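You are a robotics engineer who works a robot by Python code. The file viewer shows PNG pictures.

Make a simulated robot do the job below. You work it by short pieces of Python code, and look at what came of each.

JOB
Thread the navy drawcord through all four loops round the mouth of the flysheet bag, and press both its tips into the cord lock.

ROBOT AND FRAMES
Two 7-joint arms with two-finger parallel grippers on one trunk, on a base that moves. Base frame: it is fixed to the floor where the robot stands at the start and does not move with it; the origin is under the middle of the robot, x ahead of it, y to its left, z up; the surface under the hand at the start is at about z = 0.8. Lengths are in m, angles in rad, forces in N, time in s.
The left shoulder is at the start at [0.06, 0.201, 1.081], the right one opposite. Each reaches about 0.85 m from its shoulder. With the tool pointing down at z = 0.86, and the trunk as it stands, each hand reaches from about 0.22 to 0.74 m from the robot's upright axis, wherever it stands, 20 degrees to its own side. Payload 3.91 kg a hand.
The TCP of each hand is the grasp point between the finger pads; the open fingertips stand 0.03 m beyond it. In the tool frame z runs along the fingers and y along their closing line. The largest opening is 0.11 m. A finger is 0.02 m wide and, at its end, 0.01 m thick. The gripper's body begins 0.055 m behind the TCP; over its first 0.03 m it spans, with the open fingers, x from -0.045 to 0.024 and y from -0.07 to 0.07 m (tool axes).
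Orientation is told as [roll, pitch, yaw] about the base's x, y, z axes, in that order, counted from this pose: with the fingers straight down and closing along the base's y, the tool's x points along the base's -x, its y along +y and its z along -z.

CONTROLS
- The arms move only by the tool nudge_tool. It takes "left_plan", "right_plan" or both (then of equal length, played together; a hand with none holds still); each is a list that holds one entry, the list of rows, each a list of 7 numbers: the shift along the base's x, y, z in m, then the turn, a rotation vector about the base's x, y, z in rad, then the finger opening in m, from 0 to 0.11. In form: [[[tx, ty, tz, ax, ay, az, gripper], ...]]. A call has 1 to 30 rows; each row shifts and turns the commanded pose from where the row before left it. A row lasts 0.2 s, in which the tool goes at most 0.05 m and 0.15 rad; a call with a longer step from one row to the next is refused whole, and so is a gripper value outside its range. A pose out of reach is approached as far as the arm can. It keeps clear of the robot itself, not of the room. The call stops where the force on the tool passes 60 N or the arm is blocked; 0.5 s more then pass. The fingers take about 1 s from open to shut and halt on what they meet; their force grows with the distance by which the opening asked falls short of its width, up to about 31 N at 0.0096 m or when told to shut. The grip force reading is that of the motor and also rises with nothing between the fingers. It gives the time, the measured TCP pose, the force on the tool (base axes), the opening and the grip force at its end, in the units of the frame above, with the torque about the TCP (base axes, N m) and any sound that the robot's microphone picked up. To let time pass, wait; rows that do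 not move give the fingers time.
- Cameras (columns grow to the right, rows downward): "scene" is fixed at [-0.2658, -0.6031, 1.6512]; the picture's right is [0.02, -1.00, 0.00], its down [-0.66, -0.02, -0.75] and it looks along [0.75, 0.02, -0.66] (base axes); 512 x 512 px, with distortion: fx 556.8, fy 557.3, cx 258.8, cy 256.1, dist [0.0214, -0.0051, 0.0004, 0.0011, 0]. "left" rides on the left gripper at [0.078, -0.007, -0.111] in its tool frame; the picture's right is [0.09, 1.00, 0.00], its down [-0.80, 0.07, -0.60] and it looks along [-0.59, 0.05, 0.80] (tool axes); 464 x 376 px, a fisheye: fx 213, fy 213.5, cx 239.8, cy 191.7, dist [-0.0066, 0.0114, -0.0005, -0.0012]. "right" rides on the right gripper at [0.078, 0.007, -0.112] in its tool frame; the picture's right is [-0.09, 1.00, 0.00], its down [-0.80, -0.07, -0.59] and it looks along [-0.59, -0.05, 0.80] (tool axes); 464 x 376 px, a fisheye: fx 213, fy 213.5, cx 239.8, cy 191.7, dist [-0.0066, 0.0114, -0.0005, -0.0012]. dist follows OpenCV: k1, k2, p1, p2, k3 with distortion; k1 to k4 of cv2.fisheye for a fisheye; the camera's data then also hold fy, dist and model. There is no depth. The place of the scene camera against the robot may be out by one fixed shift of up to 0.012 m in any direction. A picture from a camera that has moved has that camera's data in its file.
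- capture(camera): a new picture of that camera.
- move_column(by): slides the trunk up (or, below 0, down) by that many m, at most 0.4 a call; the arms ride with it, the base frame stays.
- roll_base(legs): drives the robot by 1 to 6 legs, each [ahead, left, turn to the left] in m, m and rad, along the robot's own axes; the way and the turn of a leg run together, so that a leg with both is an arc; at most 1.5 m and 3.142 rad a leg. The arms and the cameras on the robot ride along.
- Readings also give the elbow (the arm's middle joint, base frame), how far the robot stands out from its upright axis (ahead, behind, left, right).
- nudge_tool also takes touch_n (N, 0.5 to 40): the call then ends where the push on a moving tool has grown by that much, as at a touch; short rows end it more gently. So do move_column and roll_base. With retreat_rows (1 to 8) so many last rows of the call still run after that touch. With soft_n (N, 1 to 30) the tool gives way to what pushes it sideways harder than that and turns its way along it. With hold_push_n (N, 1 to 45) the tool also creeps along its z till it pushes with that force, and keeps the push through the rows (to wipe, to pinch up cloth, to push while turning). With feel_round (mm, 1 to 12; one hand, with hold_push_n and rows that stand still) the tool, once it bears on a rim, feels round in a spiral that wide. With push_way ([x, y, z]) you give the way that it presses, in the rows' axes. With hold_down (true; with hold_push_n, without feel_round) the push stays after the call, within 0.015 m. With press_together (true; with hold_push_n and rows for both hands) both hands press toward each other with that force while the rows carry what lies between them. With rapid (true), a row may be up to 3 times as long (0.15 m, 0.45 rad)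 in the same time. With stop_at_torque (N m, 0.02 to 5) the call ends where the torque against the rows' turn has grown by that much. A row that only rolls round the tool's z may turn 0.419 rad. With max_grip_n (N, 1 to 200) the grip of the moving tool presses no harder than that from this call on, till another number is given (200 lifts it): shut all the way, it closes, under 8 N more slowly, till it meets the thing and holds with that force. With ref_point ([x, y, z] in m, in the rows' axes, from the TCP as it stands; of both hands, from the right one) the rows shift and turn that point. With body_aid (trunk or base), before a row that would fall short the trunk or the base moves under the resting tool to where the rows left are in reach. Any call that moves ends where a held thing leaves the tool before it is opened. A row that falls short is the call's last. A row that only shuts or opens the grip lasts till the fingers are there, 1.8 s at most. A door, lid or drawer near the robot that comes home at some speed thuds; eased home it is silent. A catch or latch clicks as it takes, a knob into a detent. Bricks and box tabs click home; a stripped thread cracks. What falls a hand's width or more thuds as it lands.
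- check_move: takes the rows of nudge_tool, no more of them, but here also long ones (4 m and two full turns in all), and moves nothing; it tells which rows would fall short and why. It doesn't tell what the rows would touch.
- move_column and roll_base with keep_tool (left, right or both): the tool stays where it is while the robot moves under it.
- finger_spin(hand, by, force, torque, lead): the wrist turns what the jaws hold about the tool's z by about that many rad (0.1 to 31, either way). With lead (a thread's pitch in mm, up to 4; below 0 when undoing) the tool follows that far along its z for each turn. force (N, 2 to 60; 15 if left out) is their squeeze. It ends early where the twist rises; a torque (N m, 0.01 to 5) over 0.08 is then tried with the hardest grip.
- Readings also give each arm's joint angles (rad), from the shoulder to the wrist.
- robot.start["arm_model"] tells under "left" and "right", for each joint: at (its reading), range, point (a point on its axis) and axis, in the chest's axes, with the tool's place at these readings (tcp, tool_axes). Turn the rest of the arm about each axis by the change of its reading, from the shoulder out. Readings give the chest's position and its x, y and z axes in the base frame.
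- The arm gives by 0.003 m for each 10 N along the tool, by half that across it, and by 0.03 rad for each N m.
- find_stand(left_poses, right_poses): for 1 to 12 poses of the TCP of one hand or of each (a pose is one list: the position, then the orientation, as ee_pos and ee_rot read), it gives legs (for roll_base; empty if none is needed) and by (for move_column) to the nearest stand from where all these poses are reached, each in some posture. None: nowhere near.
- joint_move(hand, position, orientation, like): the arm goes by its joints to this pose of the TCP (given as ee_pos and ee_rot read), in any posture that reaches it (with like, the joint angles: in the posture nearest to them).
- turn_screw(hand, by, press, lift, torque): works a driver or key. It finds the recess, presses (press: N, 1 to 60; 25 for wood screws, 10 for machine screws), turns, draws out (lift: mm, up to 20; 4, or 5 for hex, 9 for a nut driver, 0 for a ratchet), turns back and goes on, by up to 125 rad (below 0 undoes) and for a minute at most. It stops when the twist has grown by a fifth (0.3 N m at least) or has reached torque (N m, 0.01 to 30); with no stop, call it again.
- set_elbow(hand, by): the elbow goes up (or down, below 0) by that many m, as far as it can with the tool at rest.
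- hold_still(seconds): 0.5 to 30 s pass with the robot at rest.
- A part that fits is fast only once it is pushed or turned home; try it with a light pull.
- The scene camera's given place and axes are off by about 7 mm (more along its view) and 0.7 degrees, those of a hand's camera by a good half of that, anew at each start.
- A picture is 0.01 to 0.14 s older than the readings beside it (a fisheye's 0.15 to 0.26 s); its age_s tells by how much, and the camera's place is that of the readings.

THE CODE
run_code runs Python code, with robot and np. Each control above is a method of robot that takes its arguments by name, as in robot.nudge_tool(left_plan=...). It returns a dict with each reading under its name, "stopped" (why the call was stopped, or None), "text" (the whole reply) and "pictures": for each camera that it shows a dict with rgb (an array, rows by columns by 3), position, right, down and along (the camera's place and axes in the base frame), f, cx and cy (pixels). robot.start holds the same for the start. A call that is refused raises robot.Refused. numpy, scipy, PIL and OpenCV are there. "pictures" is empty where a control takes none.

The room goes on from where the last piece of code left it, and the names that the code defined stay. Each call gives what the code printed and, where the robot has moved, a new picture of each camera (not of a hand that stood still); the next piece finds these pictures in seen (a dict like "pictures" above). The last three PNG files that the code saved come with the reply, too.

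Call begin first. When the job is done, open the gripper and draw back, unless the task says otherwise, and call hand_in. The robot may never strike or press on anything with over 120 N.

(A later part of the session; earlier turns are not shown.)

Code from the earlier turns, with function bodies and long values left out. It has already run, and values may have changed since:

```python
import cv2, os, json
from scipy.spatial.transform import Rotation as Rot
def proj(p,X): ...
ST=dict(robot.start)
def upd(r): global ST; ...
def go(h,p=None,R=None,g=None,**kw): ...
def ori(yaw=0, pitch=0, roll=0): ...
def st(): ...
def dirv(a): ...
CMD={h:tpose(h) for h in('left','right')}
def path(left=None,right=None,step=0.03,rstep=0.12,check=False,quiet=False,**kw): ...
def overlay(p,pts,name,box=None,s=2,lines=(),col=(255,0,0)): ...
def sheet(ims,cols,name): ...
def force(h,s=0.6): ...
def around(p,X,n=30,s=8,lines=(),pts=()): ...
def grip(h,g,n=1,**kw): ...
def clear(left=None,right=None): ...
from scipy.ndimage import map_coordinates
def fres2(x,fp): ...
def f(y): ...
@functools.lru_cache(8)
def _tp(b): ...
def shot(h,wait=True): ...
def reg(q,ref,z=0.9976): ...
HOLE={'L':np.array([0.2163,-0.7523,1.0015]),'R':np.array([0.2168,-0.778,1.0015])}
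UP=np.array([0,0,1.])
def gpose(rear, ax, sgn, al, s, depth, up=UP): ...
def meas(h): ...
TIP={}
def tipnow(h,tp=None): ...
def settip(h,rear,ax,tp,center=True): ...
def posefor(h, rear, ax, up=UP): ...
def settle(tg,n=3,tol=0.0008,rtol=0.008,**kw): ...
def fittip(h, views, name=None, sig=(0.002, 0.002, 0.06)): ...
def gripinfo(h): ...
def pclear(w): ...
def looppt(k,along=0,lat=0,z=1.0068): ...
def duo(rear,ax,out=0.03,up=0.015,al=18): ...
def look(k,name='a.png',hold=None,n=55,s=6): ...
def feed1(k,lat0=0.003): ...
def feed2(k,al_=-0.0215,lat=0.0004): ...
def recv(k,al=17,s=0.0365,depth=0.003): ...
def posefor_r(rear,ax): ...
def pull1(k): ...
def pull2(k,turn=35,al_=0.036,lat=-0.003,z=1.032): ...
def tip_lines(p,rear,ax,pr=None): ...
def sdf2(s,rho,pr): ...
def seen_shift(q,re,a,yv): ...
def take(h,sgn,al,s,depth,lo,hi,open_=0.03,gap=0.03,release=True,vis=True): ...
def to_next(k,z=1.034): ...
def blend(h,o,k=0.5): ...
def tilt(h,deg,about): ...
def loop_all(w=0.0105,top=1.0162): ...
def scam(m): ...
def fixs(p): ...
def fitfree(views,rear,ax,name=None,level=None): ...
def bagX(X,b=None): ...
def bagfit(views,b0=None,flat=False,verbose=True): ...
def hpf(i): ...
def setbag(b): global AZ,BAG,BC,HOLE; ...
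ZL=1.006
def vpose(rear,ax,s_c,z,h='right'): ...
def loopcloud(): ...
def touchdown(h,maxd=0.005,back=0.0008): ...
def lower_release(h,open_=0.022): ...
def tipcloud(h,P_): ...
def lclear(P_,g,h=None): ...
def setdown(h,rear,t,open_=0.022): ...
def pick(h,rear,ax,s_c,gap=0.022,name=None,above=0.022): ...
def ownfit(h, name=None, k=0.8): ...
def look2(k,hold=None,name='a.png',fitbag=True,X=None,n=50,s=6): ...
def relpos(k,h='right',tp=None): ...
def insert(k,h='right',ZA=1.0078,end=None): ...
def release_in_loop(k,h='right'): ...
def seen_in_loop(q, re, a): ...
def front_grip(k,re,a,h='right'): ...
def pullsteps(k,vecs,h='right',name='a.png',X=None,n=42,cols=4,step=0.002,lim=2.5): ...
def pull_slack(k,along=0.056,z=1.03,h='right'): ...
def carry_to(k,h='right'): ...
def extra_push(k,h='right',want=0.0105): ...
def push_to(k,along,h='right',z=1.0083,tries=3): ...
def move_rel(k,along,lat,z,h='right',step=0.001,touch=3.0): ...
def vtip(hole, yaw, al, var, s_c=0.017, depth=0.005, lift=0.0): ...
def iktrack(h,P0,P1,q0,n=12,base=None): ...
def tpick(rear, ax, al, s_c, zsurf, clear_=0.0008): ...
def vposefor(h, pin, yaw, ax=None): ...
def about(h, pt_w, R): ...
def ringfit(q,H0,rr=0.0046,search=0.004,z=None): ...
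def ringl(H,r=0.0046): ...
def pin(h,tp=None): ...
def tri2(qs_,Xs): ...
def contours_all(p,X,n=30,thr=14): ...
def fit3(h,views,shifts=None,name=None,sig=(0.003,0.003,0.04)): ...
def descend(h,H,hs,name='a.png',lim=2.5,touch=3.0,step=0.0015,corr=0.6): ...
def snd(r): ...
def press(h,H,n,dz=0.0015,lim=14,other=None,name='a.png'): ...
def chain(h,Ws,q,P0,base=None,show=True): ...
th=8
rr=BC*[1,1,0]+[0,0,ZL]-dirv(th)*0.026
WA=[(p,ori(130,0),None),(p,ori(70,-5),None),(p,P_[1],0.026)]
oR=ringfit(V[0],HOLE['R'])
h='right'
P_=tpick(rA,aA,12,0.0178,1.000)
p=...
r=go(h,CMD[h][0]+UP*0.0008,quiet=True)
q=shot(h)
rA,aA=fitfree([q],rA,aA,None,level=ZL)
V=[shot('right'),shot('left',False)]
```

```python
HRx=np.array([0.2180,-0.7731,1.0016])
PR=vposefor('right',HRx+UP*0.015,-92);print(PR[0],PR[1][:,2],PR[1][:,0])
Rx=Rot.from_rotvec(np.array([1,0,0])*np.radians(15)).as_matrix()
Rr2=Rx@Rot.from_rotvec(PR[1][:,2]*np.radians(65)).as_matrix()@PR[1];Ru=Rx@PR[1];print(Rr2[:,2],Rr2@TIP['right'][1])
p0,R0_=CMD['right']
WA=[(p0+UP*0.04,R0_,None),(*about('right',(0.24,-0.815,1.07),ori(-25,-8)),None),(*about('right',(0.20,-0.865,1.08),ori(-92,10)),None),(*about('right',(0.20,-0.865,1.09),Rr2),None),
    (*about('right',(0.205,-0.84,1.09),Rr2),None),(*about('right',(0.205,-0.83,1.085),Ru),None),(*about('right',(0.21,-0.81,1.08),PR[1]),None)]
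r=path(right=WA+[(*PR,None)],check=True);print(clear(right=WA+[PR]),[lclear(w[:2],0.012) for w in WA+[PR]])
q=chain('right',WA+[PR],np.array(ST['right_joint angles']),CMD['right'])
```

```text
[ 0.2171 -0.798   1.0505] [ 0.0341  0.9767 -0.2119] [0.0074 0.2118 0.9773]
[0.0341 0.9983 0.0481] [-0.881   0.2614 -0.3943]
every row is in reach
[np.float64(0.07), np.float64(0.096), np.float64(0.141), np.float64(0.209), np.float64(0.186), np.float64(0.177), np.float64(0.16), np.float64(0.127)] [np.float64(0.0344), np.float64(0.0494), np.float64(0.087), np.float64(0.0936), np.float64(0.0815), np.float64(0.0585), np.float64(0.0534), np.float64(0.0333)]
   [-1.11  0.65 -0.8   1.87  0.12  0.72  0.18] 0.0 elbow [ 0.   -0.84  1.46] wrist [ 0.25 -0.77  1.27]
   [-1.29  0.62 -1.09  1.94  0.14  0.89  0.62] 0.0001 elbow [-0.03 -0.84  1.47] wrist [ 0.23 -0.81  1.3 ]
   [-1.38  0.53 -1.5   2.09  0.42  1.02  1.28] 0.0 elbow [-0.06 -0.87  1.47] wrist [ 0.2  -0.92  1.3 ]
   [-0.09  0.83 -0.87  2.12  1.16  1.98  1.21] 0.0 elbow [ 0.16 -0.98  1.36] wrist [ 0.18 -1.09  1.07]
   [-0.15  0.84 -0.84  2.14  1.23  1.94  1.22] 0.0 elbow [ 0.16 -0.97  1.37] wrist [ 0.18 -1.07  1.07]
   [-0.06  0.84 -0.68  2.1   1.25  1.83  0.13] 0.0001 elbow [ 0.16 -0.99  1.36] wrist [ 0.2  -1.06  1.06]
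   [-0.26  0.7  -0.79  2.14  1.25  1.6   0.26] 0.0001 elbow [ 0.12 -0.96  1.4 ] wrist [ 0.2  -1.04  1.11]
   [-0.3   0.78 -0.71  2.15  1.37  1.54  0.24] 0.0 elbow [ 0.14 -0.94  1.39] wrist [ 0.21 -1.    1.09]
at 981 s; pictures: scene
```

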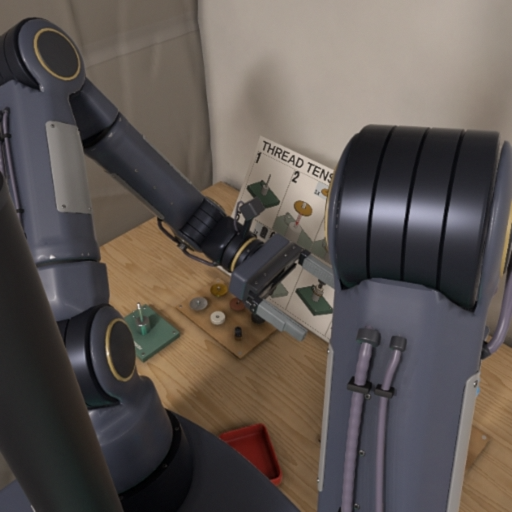

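```python
r=path(right=WA[:1],step=0.004,touch_n=4,quiet=True);print(force('right').round(1),ST['right_finger_gap'])
r=path(right=WA[1:3],step=0.006,rstep=0.07,quiet=True);st()
ql=shot('left');overlay(ql,[],'a.png',(130,40,350,220),5)
```

```text
[-0.3 -0.1 -0.6] 0.0108
left [ 0.2259 -0.6031  1.0705] [-0.8 78.2 97.2] F [0.0, 1.1, 0.5] gap 0.0999 0.2 q [0.756, 0.571, 0.414, 2.162, 0.97, 1.002, 0.522]
right [ 0.2    -0.8874  1.0961] [ -0.2   9.9 -91.7] F [0.1, -0.6, 0.1] gap 0.0108 31.4 q [-1.372, 0.525, -1.484, 2.103, 0.415, 1.007, 1.278]
base [-0.1486 -0.7229 -0.001 ] t 990.9 trunk [-0.589, 0.001]
at 991 s; pictures: scene, right, a.png
```

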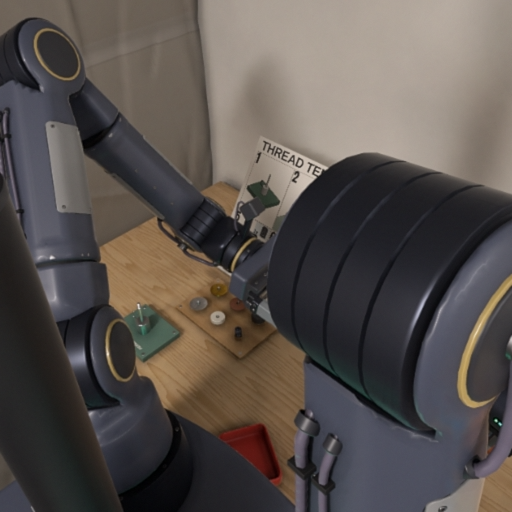

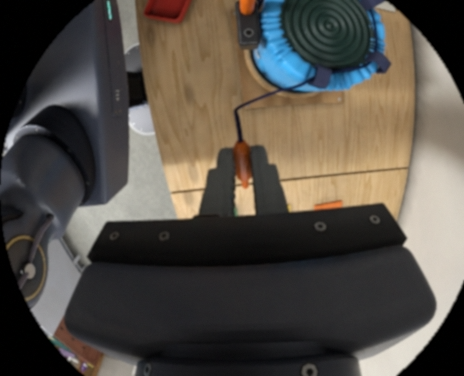

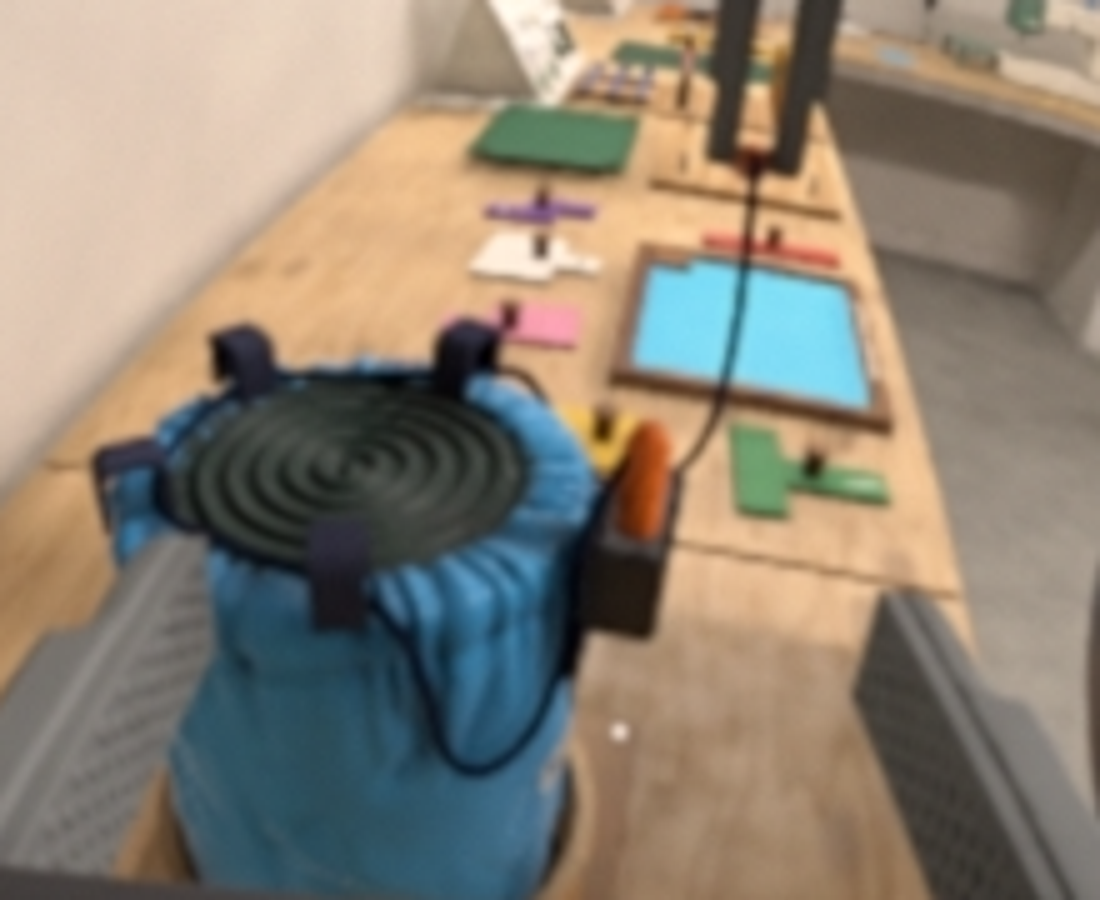

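```python
ims=[]
for w in WA[3:]:
    r=path(right=[w],step=0.008,rstep=0.07,quiet=True)
    qr_=shot('right');ql=shot('left',False);X=tipnow('right',qr_['tcp'])[0]-UP*0.02;ims+=[around(qr_,X,50,4),around(ql,X,50,4)]
    print(np.round(ST['right_joint angles'],2))
    if r['stopped'] or 'short' in r['text']: break
sheet(ims[::2]+ims[1::2],len(ims)//2,'a.png');st()
```

```text
[ 0.05  0.75 -0.68  2.12  1.11  1.85  1.25]
[ 0.06  0.72 -0.57  2.15  1.16  1.75  1.29]
[ 0.16  0.75 -0.39  2.1   1.16  1.64  0.19]
[ 0.    0.6  -0.45  2.14  1.15  1.4   0.33]
left [ 0.2259 -0.6037  1.0706] [-0.8 78.2 97.2] F [-0.1, -0.8, 0.2] gap 0.0999 0.1 q [0.756, 0.569, 0.414, 2.164, 0.97, 1.002, 0.522]
right [ 0.2112 -0.8359  1.0679] [  0.1  77.8 -91.5] F [-0.3, -0.4, 0.7] gap 0.0107 31.2 q [0.0, 0.6, -0.452, 2.145, 1.154, 1.405, 0.326]
base [-0.1486 -0.7229 -0.001 ] t 1006.4 trunk [-0.589, 0.001]
at 1006 s; pictures: scene, right, a.png
```

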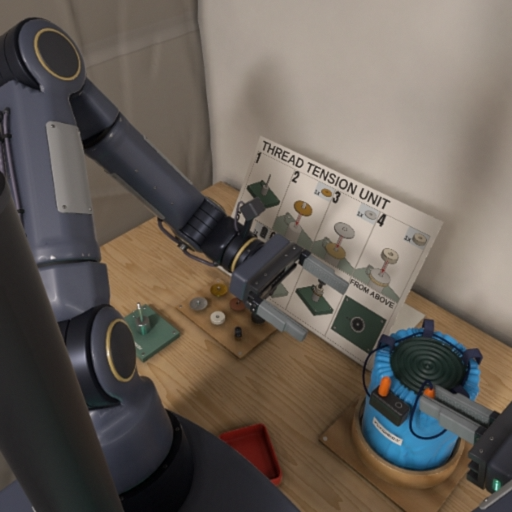

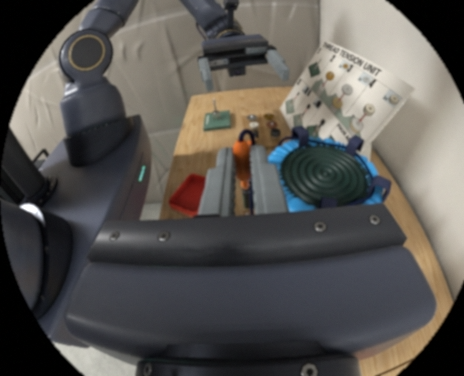

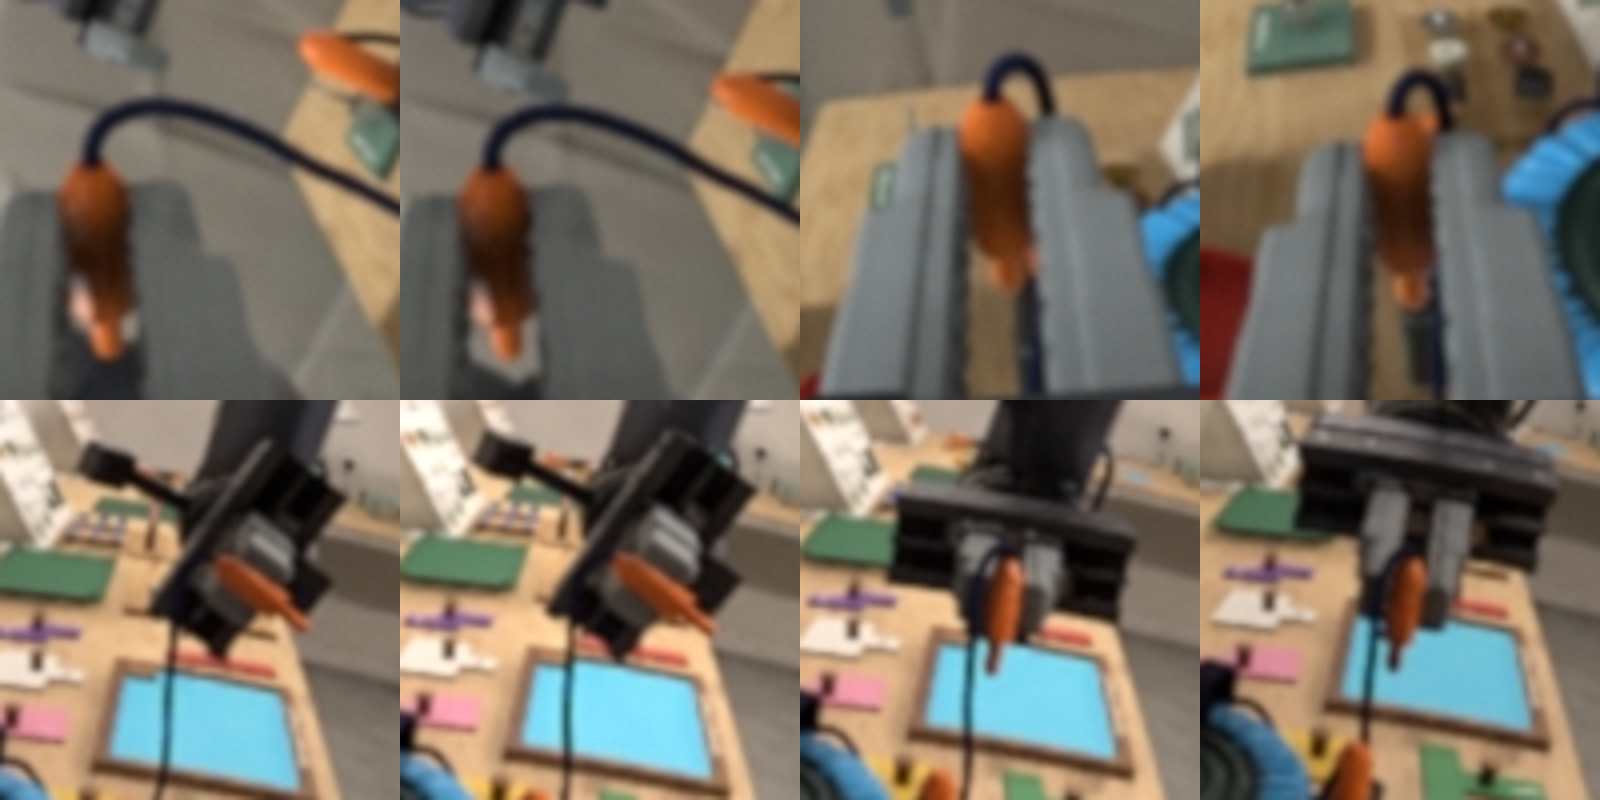

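```python
ims=[]
for p in[(0.243,-0.805,1.082),(0.243,-0.778,1.075),(0.232,-0.775,1.067),(0.218,-0.7735,1.063)]:
    w=about('right',p,PR[1]);print(lclear(w,0.012))
    r=go('right',*w,step=0.004,touch_n=3,quiet=True)
    qr_=shot('right');ql=shot('left',False);qs=fixs(shot('scene',False));X=HRx+[0.01,0,0.025];ims+=[[around(qr_,X,50,4),around(ql,X,40,5),around(qs,X,40,5)]]
    if r['stopped']: break
sheet([i[j] for j in range(3) for i in ims],len(ims),'a.png');st()
```

```text
0.0397
0.0367
0.0359
0.0334
left [ 0.2259 -0.6036  1.0706] [-0.8 78.2 97.2] F [-0.2, -0.6, -0.3] gap 0.0999 0.0 q [0.756, 0.569, 0.414, 2.164, 0.97, 1.002, 0.522]
right [ 0.217  -0.7974  1.0491] [  0.2  77.8 -91.5] F [-0.3, 0.6, 0.9] gap 0.0107 30.8 q [-0.054, 0.688, -0.401, 2.154, 1.271, 1.339, 0.271]
base [-0.1486 -0.7229 -0.001 ] t 1014.7 trunk [-0.589, 0.001]
at 1015 s; pictures: scene, right, a.png
```

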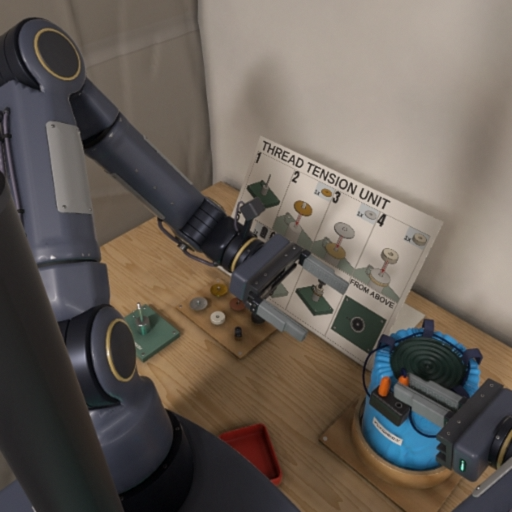

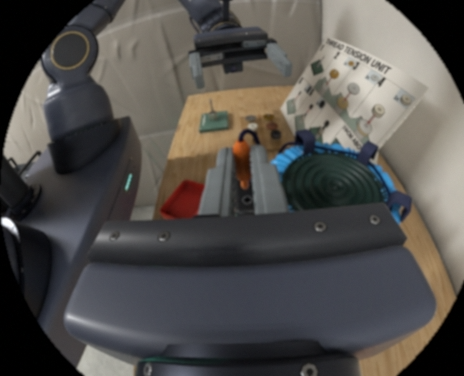

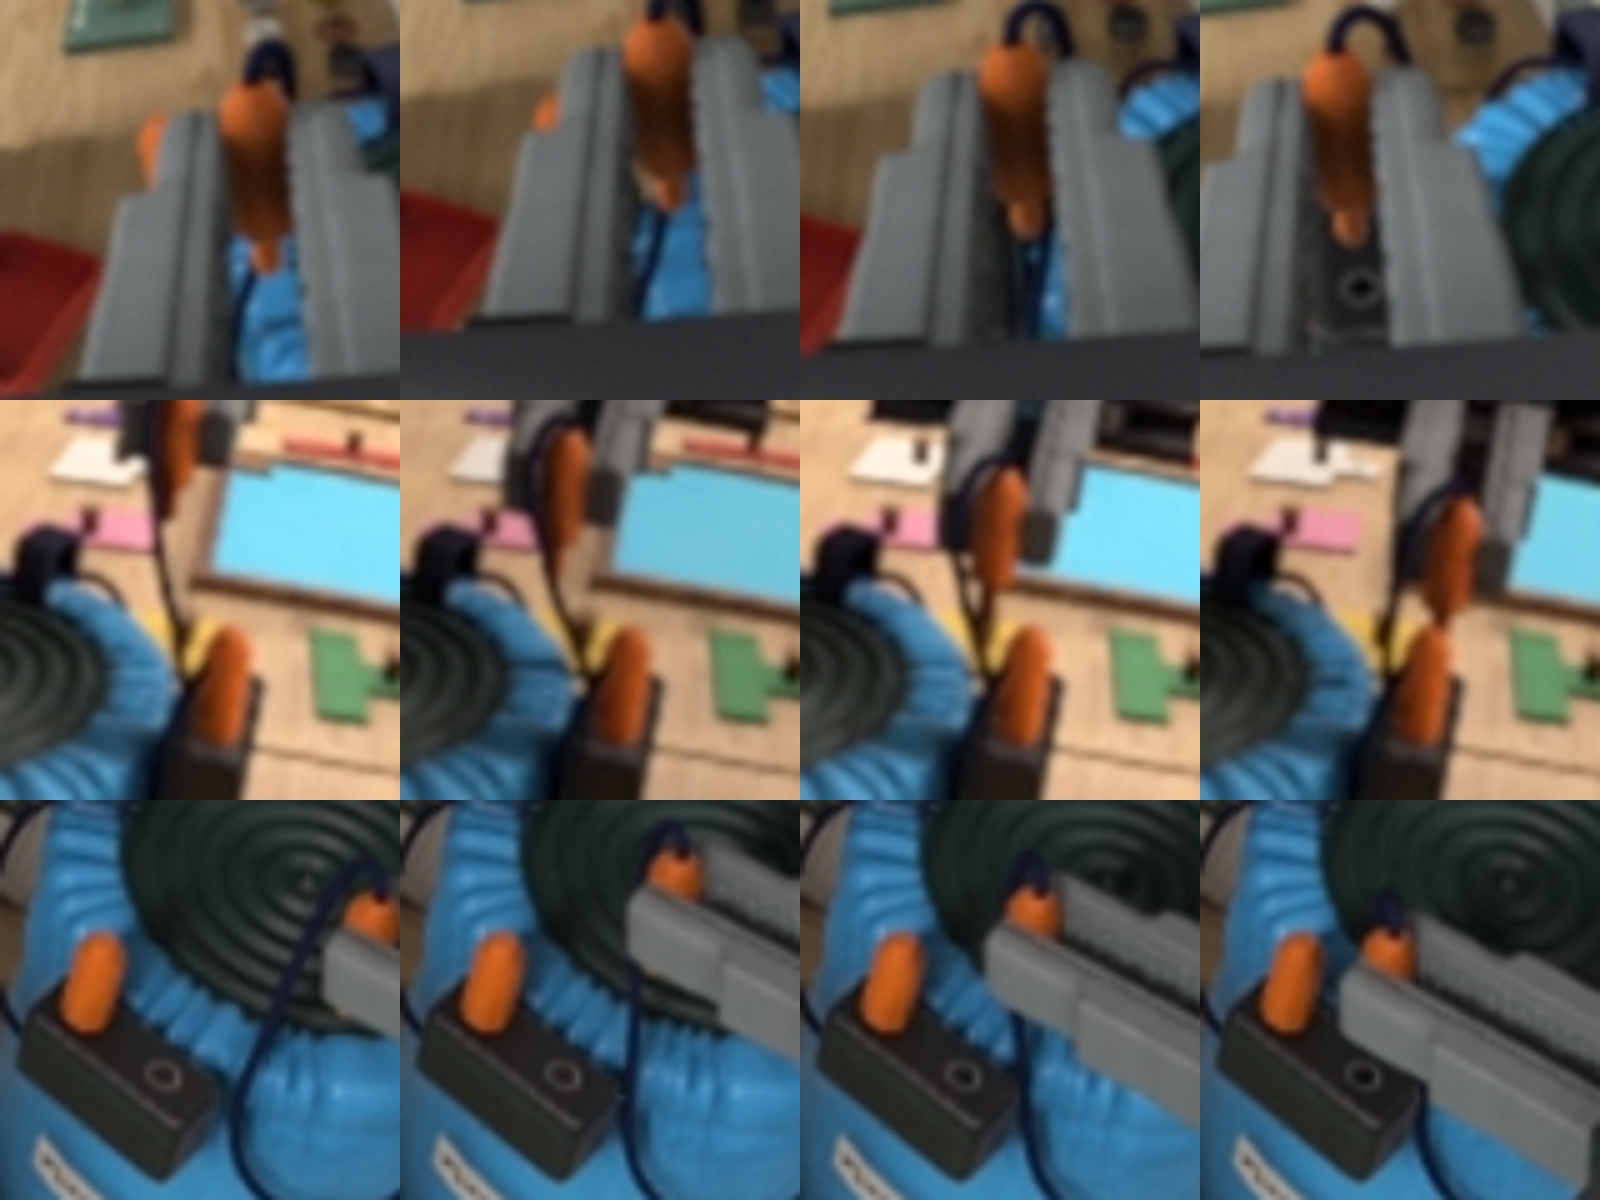

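```python
w=(np.array([0.175,-0.655,1.06]),ori(115,75));r=path(left=[(*w,None)],check=True);print(clear(left=[w]),lclear(w,0.1))
if 'every row' in r['text']: r=go('left',*w,step=0.005,rstep=0.05,touch_n=4,quiet=True)
qr_=shot('right');ql=shot('left',False);qs=fixs(shot('scene',False))
HH=[ringfit(q,HRx) for q in(qr_,ql,qs)];print([(((x[0]-HRx)*1000).round(1),round(x[1],1)) for x in HH])
o=fit3('right',[qr_,ql],[np.zeros(3),(HH[0][0]-HH[1][0])*(HH[1][1]>8)],'b.png')
print('pin fit - hole',((o[0]+o[1]*0.0466-HH[0][0])*1000).round(1),o[1],'model',((pin('right',qr_['tcp'])-HH[0][0])*1000).round(1))
sheet([around(q,HRx+UP*0.012,30,9,ringl(x[0])+tip_lines(q,*tipnow('right',qr_['tcp']))) for q,x in zip((qr_,ql,qs),HH)],3,'a.png')
```

```text
every row is in reach
[np.float64(0.086)] 0.0617
[(array([ 2. , -0.1,  0. ]), np.float64(14.2)), (array([ 4. , -4.2,  0. ]), np.float64(14.7)), (array([0.3, 0.6, 0. ]), np.float64(18.0))]
fit d(along,perp,side) mm [ 1.7 -2.3 -0.3] pitch,yaw deg [2.  0.1] [120, 42]
pin fit - hole [-2.2  2.1 12.8] [ 0.0016 -0.0357 -0.9994] model [-2.   0.8 14.5]
at 1019 s; pictures: scene, left, b.png, a.png
```

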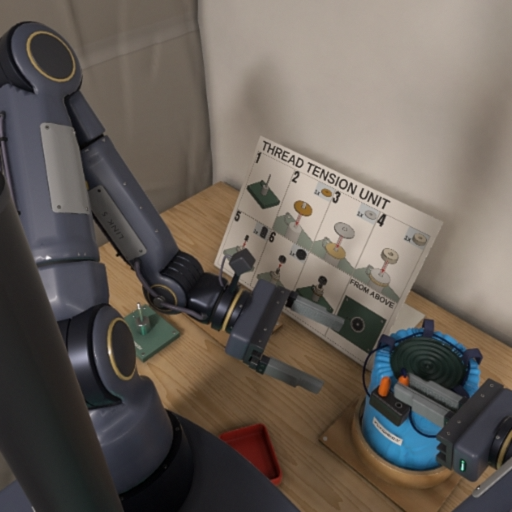

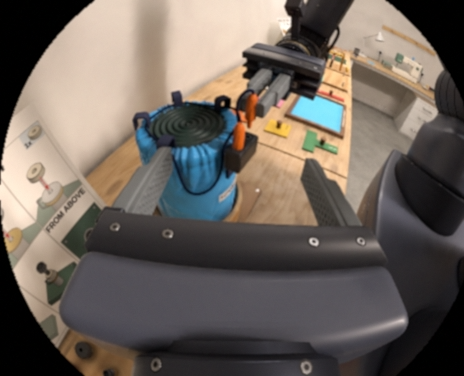

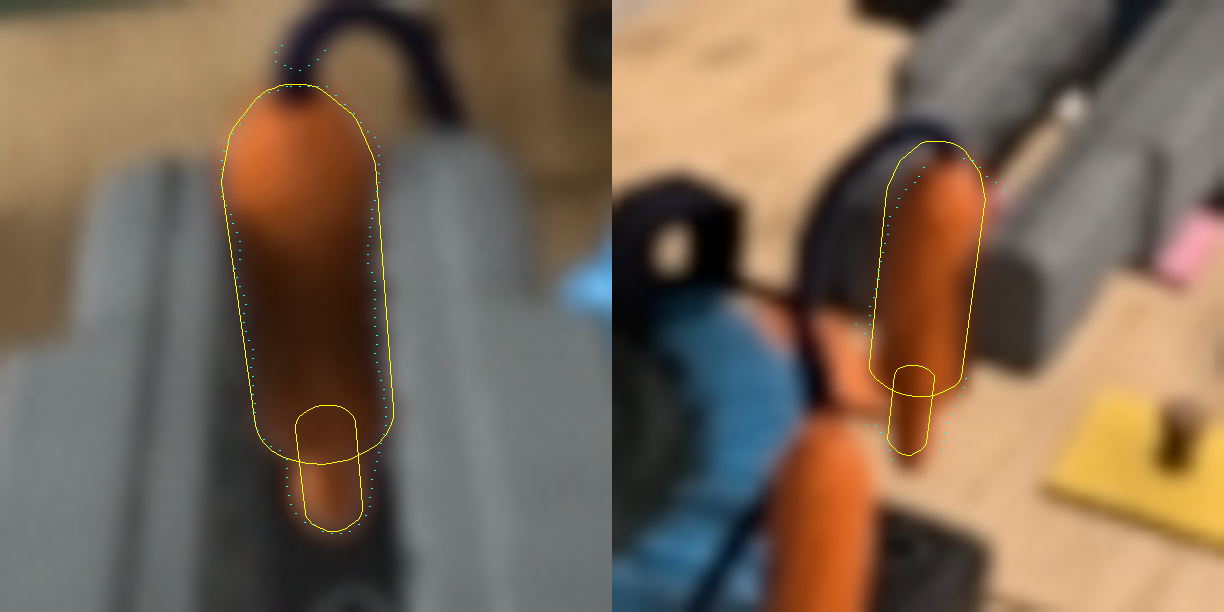

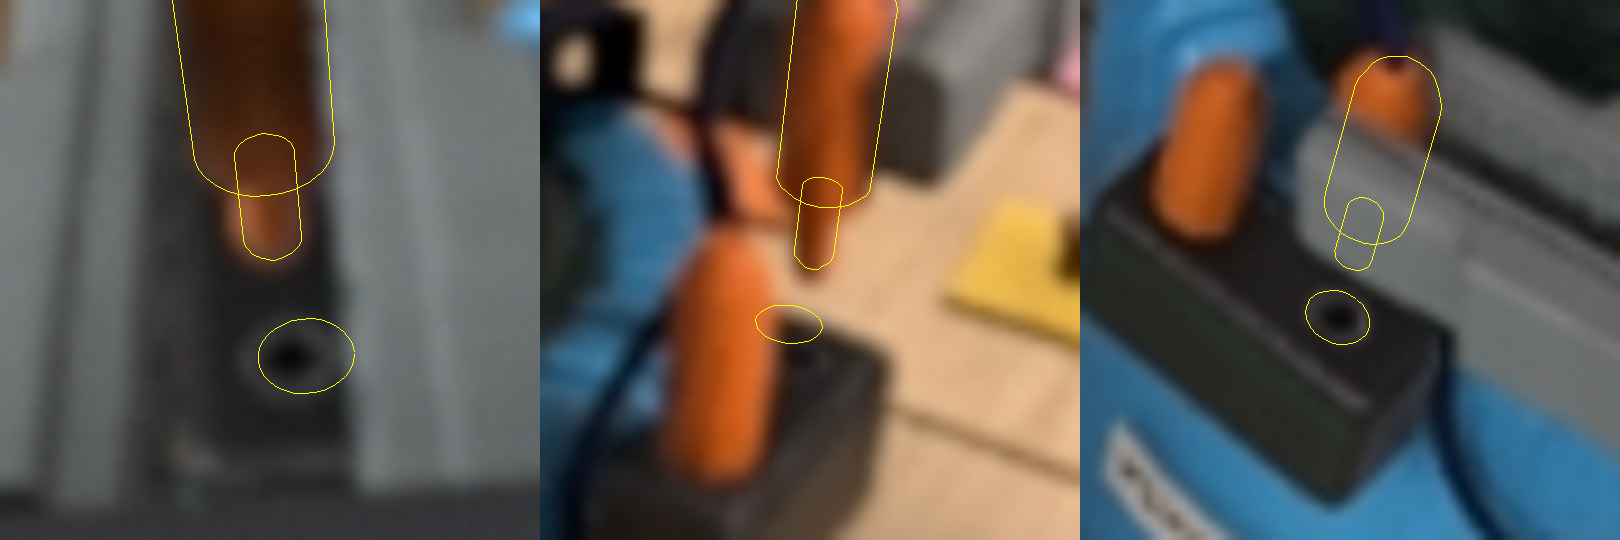

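```python
from scipy.optimize import minimize
def holefit(q,H0,search=0.003):
    g=cv2.cvtColor(np.asarray(q['rgb']).astype(np.uint8),cv2.COLOR_RGB2GRAY).astype(np.float32);th=np.arange(0,6.283,0.2);C=np.c_[np.cos(th),np.sin(th),0*th];H0=np.array(H0,float)
    def sc(d):
        v=lambda r:map_coordinates(g,proj(q,H0+[d[0],d[1],0]+C*r)[:,::-1].T,order=3,mode='nearest')
        return np.percentile(v(0.0042),40)-np.mean(v(0.0015))
    gs=np.arange(-search,search+1e-6,0.0005);b=np.array(max(((x,y) for x in gs for y in gs),key=sc))*1e3
    o=minimize(lambda d:-sc(d*1e-3),b,method='Nelder-Mead',options=dict(xatol=.02,fatol=.01,initial_simplex=b+[[0,0],[.3,0],[0,.3]]))
    return H0+[o.x[0]*1e-3,o.x[1]*1e-3,0],-o.fun
HH=[holefit(q,HRx) for q in(qr_,ql,qs)];print([(((x[0]-HRx)*1000).round(1),round(x[1],1)) for x in HH])
for vs_,ix in(([qr_,ql],[0,1]),([qr_,qs],[0,2]),([qr_,ql,qs],[0,1,2])):
    o=fit3('right',vs_,[HH[0][0]-HH[i][0] for i in ix],'b.png')
    print('pin fit - hole',((o[0]+o[1]*0.0466-HH[0][0])*1000).round(1),o[1],'model',((pin('right',qr_['tcp'])-HH[0][0])*1000).round(1))
sheet([around(q,HRx+UP*0.012,30,9,ringl(x[0])) for q,x in zip((qr_,ql,qs),HH)],3,'a.png')
```

```text
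[(array([ 0.3, -0.1,  0. ]), np.float64(30.4)), (array([ 4. , -3.5,  0. ]), np.float64(50.1)), (array([0.4, 0.4, 0. ]), np.float64(29.9))]
fit d(along,perp,side) mm [ 0.7 -1.  -0.2] pitch,yaw deg [1.4 0.1] [120, 38]
pin fit - hole [-0.5  1.2 13.8] [ 0.0008 -0.0248 -0.9997] model [-0.3  0.9 14.5]
fit d(along,perp,side) mm [ 0.7 -1.1 -0.2] pitch,yaw deg [ 2.  -0.1] [120, 22]
pin fit - hole [-0.5  1.1 13.9] [-0.0026 -0.0343 -0.9994] model [-0.3  0.9 14.5]
fit d(along,perp,side) mm [ 0.7 -1.1 -0.2] pitch,yaw deg [ 1.8 -0.1] [120, 38, 22]
pin fit - hole [-0.6  1.2 13.8] [-0.002  -0.0306 -0.9995] model [-0.3  0.9 14.5]
at 1019 s; pictures: b.png, a.png
```

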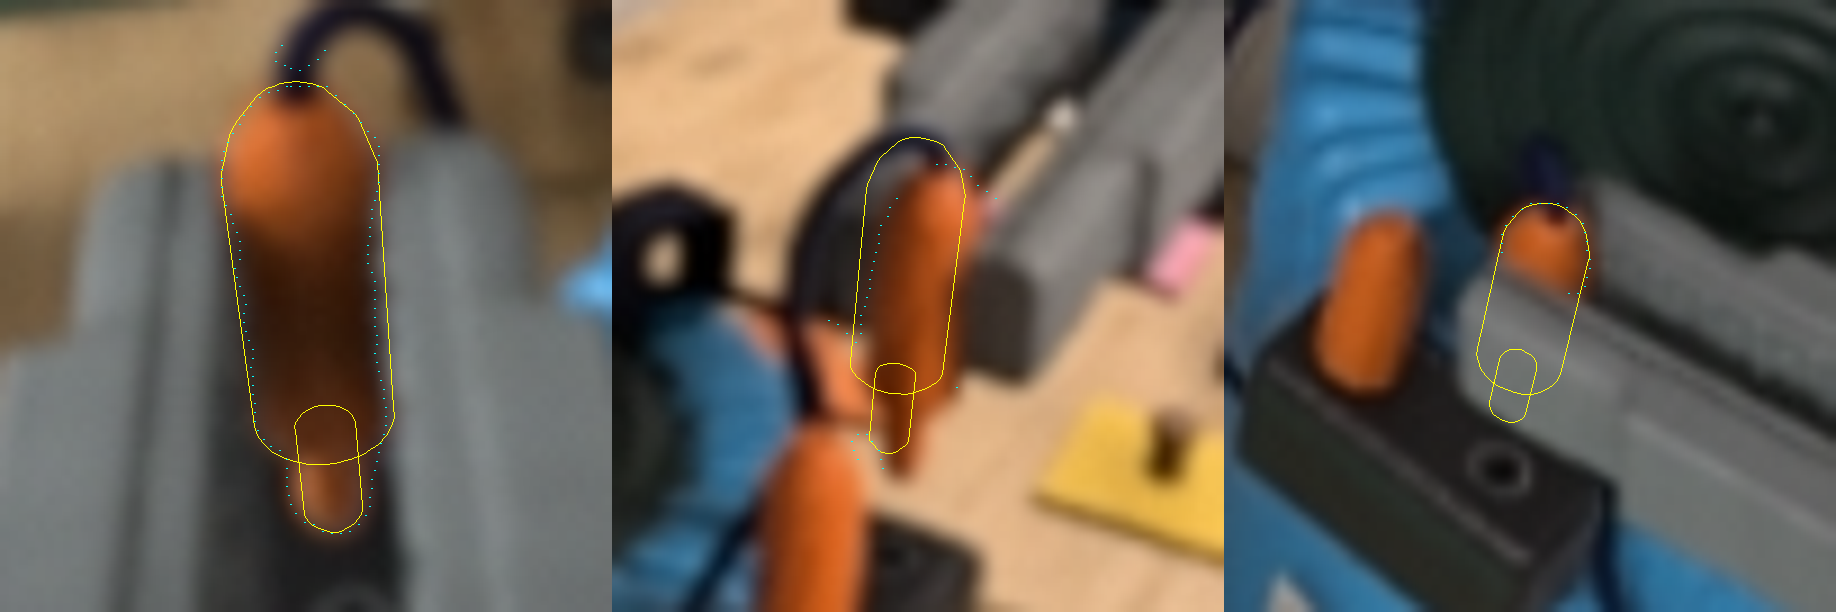

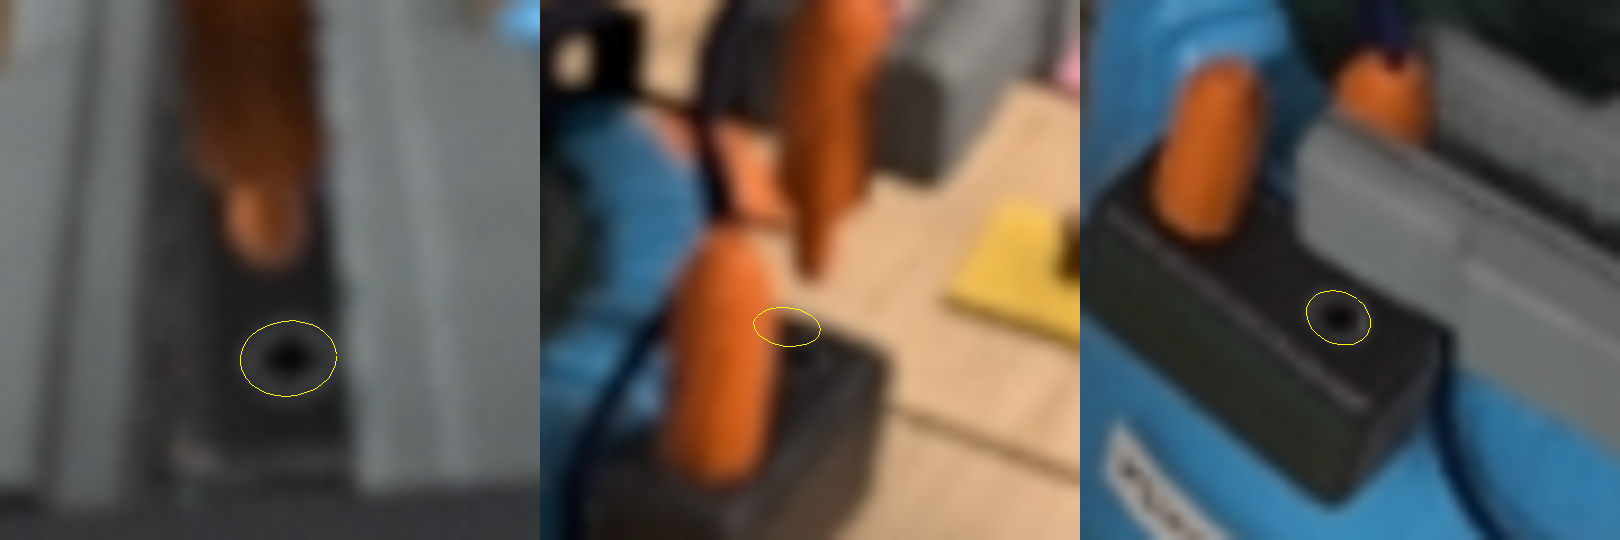

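```python
o=fit3('right',[qr_,qs],[np.zeros(3),HH[0][0]-HH[2][0]],None,sig=(0.003,0.003,0.02));settip('right',o[0],o[1],o[2],center=False)
HRx=np.array([0.2183,-0.7731,1.0016])
P_=vposefor('right',HRx+UP*0.008,-92);r=go('right',*P_,step=0.002,touch_n=3,quiet=True);settle({'right':P_},n=2,touch_n=3)
def descend(h,H,hs,name='a.png',lim=2.5,touch=3.0,step=0.0015,corr=0.6):
    ims=[];o='left' if h=='right' else 'right'
    for z in hs:
        e=H+UP*z-pin(h);d=np.r_[e[:2]*corr,e[2]]
        r=go(h,CMD[h][0]+d,step=step,touch_n=touch,quiet=True);F=force(h,1.0)
        print('  pin-hole',((pin(h)-H)*1000).round(1),'F',F.round(1),ST[h+'_finger_gap'],snd(r))
        ims+=[[around(shot(h,False),H+UP*0.008,24,8),around(shot(o,False),H+UP*0.008,16,12),around(fixs(shot('scene',False)),H+UP*0.008,24,8)]]
        if r['stopped'] or np.linalg.norm(F)>lim: break
    sheet([i[j] for j in range(3) for i in ims],len(ims),name);return r
r=descend('right',HRx,[0.004,0.0015,-0.001,-0.0035])
```

```text
fit d(along,perp,side) mm [ 0.7 -1.2 -0.2] pitch,yaw deg [ 1.2 -0.2] [120, 22]
  settled right 2 [-0.6  0.4  1.2] 0.23
  pin-hole [-1.3 -0.4  3.6] F [-0.4 -0.1  0.9] 0.0107 []
  pin-hole [ 0.  1. -0.] F [-0.8 -0.3  0.3] 0.0107 []
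  pin-hole [ 1.8 -0.1 -0.3] F [-0.1 -0.3 -0.6] 0.0107 []
STOPPED stopped in row 3 (right hand): the force on the tool changed by as much as was asked; the commanded pose now lies on the row's line, as far along as the tool got []
  pin-hole [ 0.7  0.2 -1.7] F [-1.1 -1.9  2.3] 0.0107 []
at 1029 s; pictures: scene, right, a.png
```

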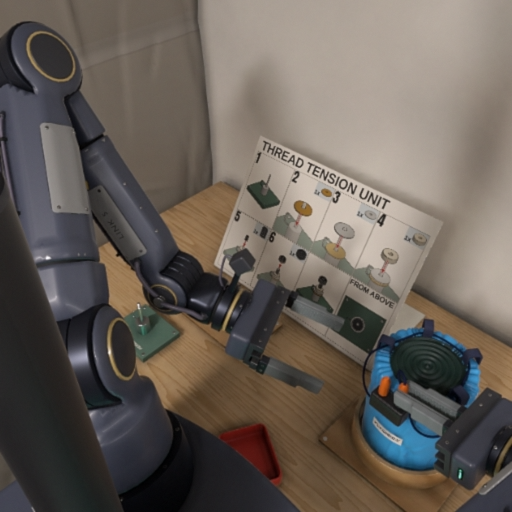

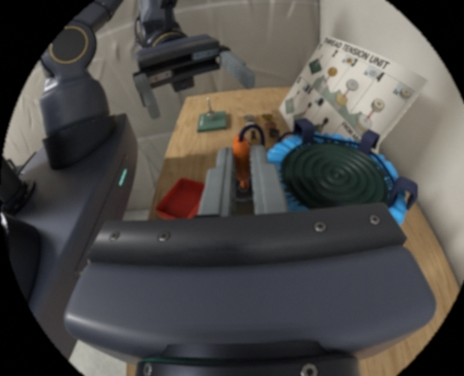

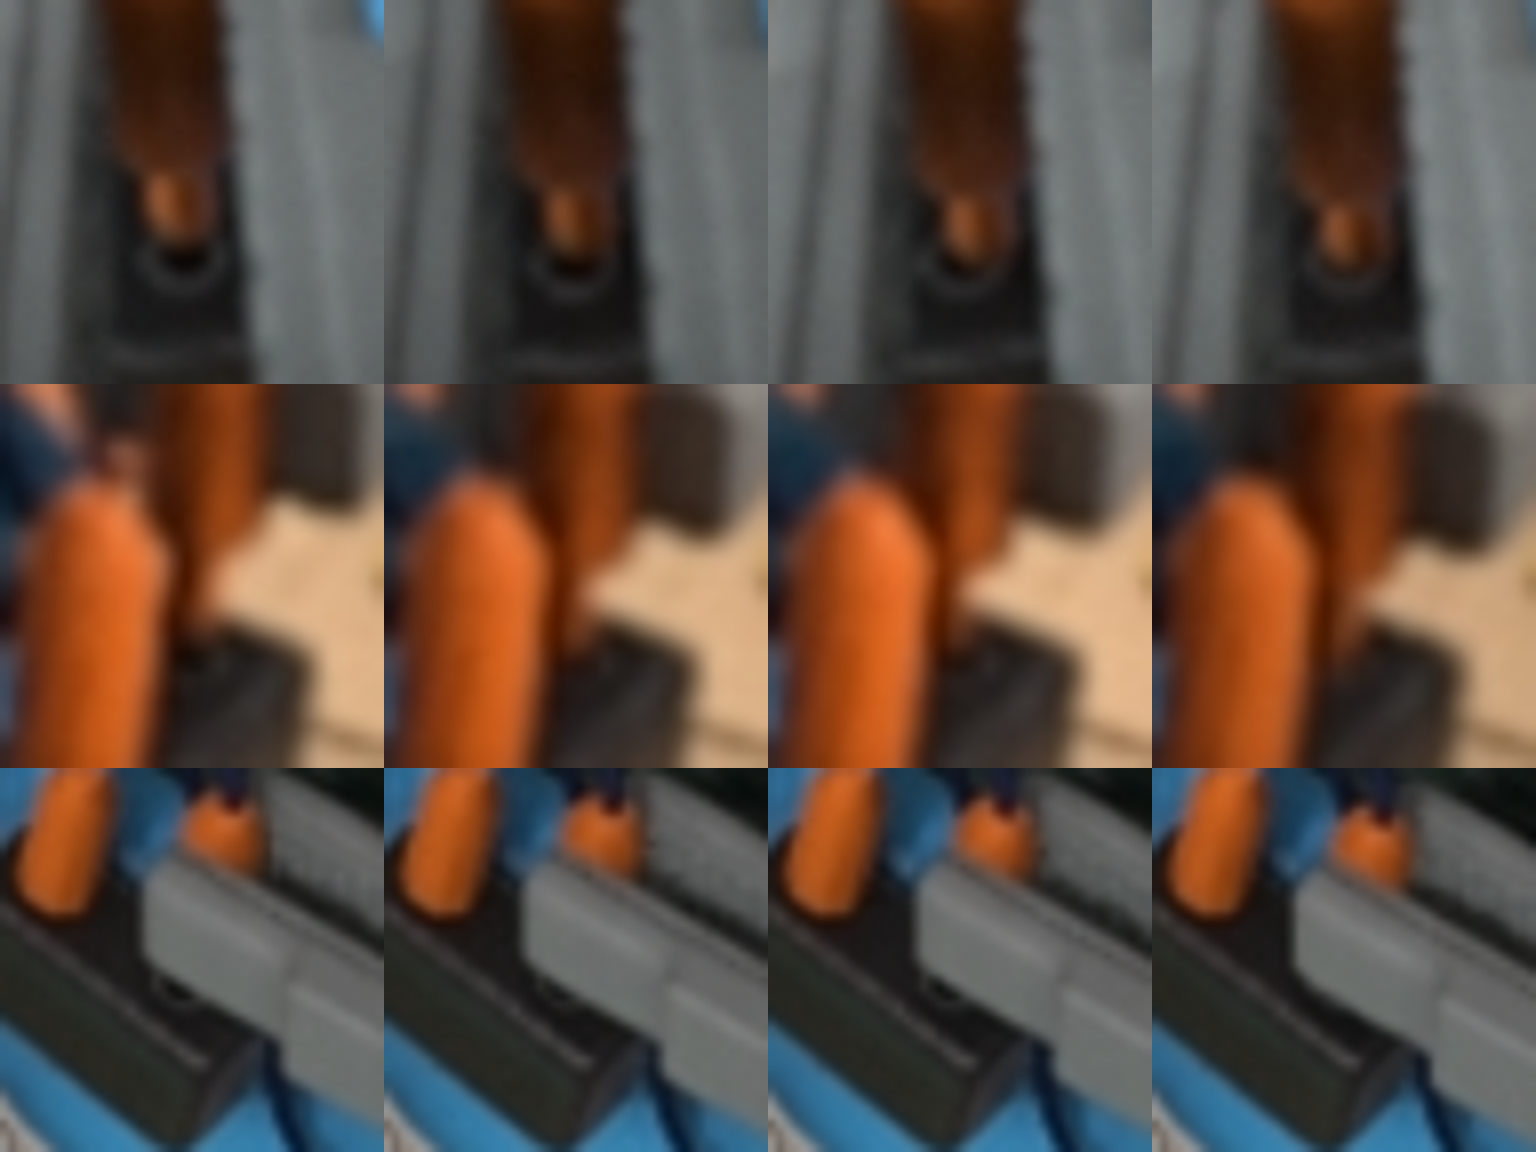

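```python
def press2(h,H,n,dz=0.0013,lim=14,name='a.png',F=np.zeros(3)):
    ims=[];o='left' if h=='right' else 'right'
    for i in range(n):
        lat=np.where(np.abs(F[:2])>0.9,np.clip(F[:2]*0.00025,-0.0007,0.0007),0)
        r=go(h,CMD[h][0]+np.r_[lat,-dz],step=0.0008,quiet=True);s1=snd(r);F=force(h,0.8);s2=snd(ST)
        print('  pin-hole',((pin(h)-H)*1000).round(1),'F',F.round(1),ST[h+'_finger_gap'],s1,s2)
        ims+=[[around(shot(h,False),H+UP*0.008,24,6),around(shot(o,False),H+UP*0.008,18,8),around(fixs(shot('scene',False)),H+UP*0.008,24,6)]]
        if r['stopped'] or np.linalg.norm(F)>lim or s1 or s2: break
    sheet([i[j] for j in range(3) for i in ims],len(ims),name);return r,F
r,F=press2('right',HRx,5,lim=8,F=np.array([-1.1,-1.9,2.3]))
```

```text
pin-hole [-0.7 -0.6 -2.5] F [-2.6 -0.4  1.3] 0.0107 [] []
  pin-hole [-1.2 -0.5 -3.6] F [-1.5  0.8  2.3] 0.0107 [] []
  pin-hole [-1.3  0.3 -4.6] F [-3.  -0.1  3.9] 0.0107 [] []
  pin-hole [-0.8  0.3 -6.7] F [-1.2  2.   2.2] 0.0107 [] []
  pin-hole [-0.6  0.4 -8.4] F [ 0.6 -0.2  3.2] 0.0107 [] []
at 1036 s; pictures: scene, right, a.png
```

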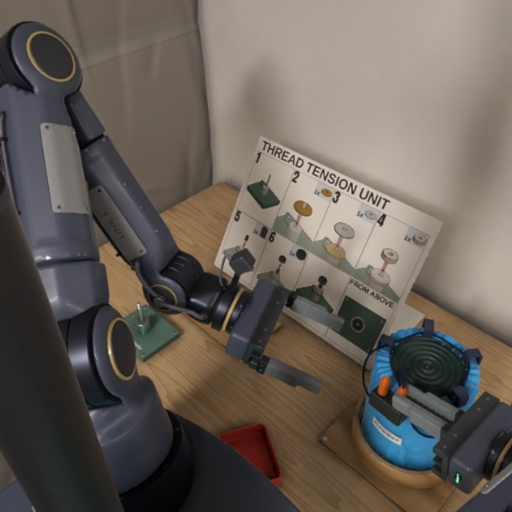

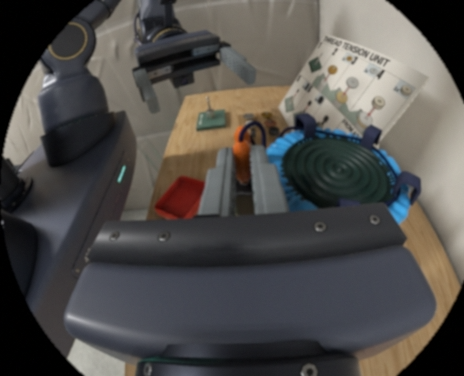

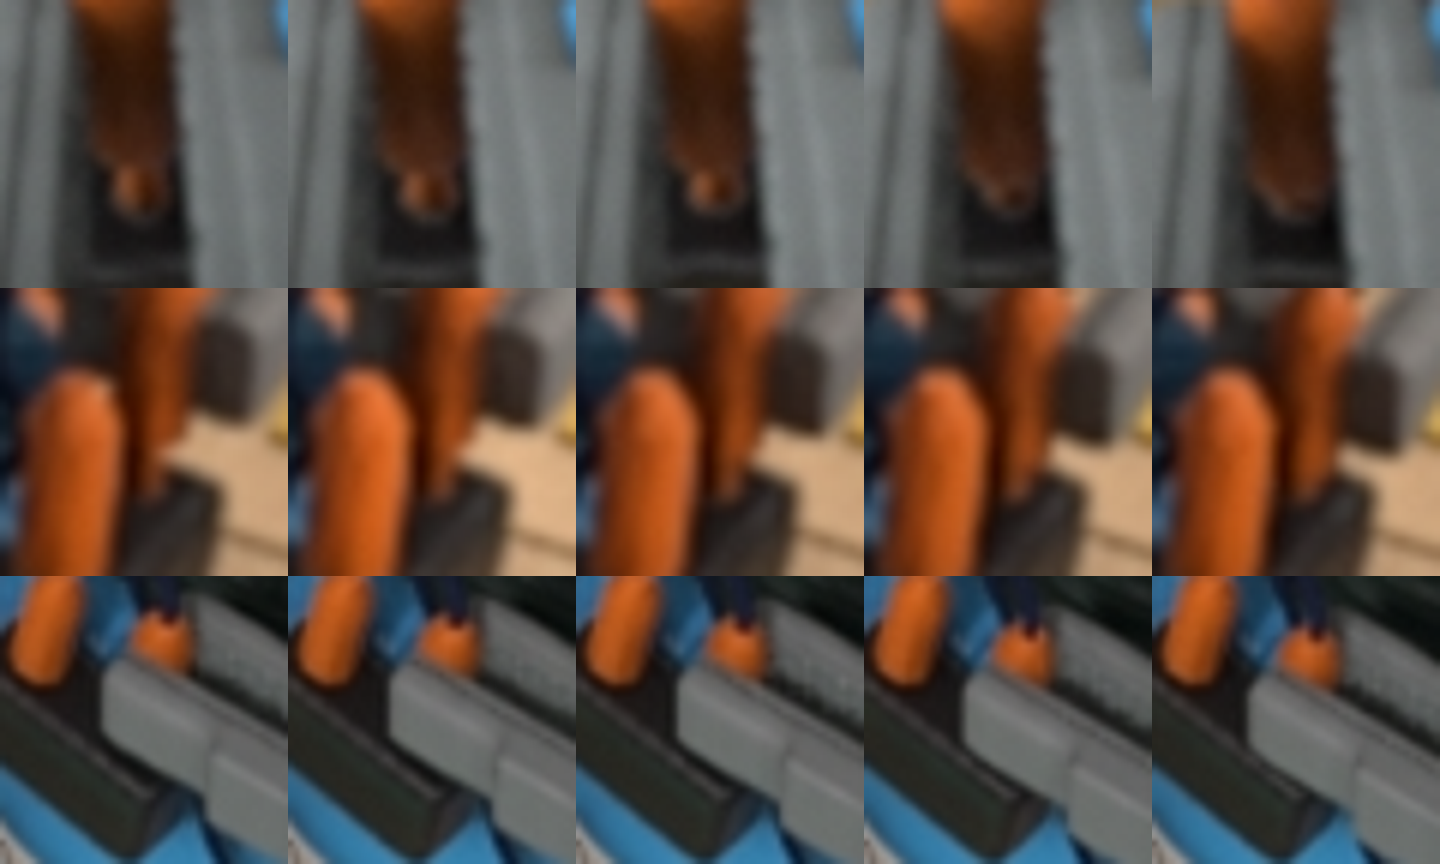

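```python
r,F=press2('right',HRx,7,dz=0.0012,lim=17,F=F)
```

```text
pin-hole [-0.1  0.3 -8.2] F [0.  0.6 5. ] 0.0107 [] []
  pin-hole [-0.2  0.3 -8.8] F [-0.5  0.6  7.1] 0.0107 [] []
  pin-hole [ -0.7  -0.4 -10.8] F [-0.9 -0.3  9.7] 0.0107 [] []
  pin-hole [ -0.8  -0.1 -10.7] F [-0.7  0.6  7.9] 0.0107 [] []
  pin-hole [ -1.1   0.2 -12.9] F [-0.2 -0.8  7.4] 0.0107 [] []
  pin-hole [ -1.3  -0.2 -13.7] F [-0.1 -0.3  7.9] 0.0107 ['heard: snap'] []
at 1045 s; pictures: scene, right, a.png
```

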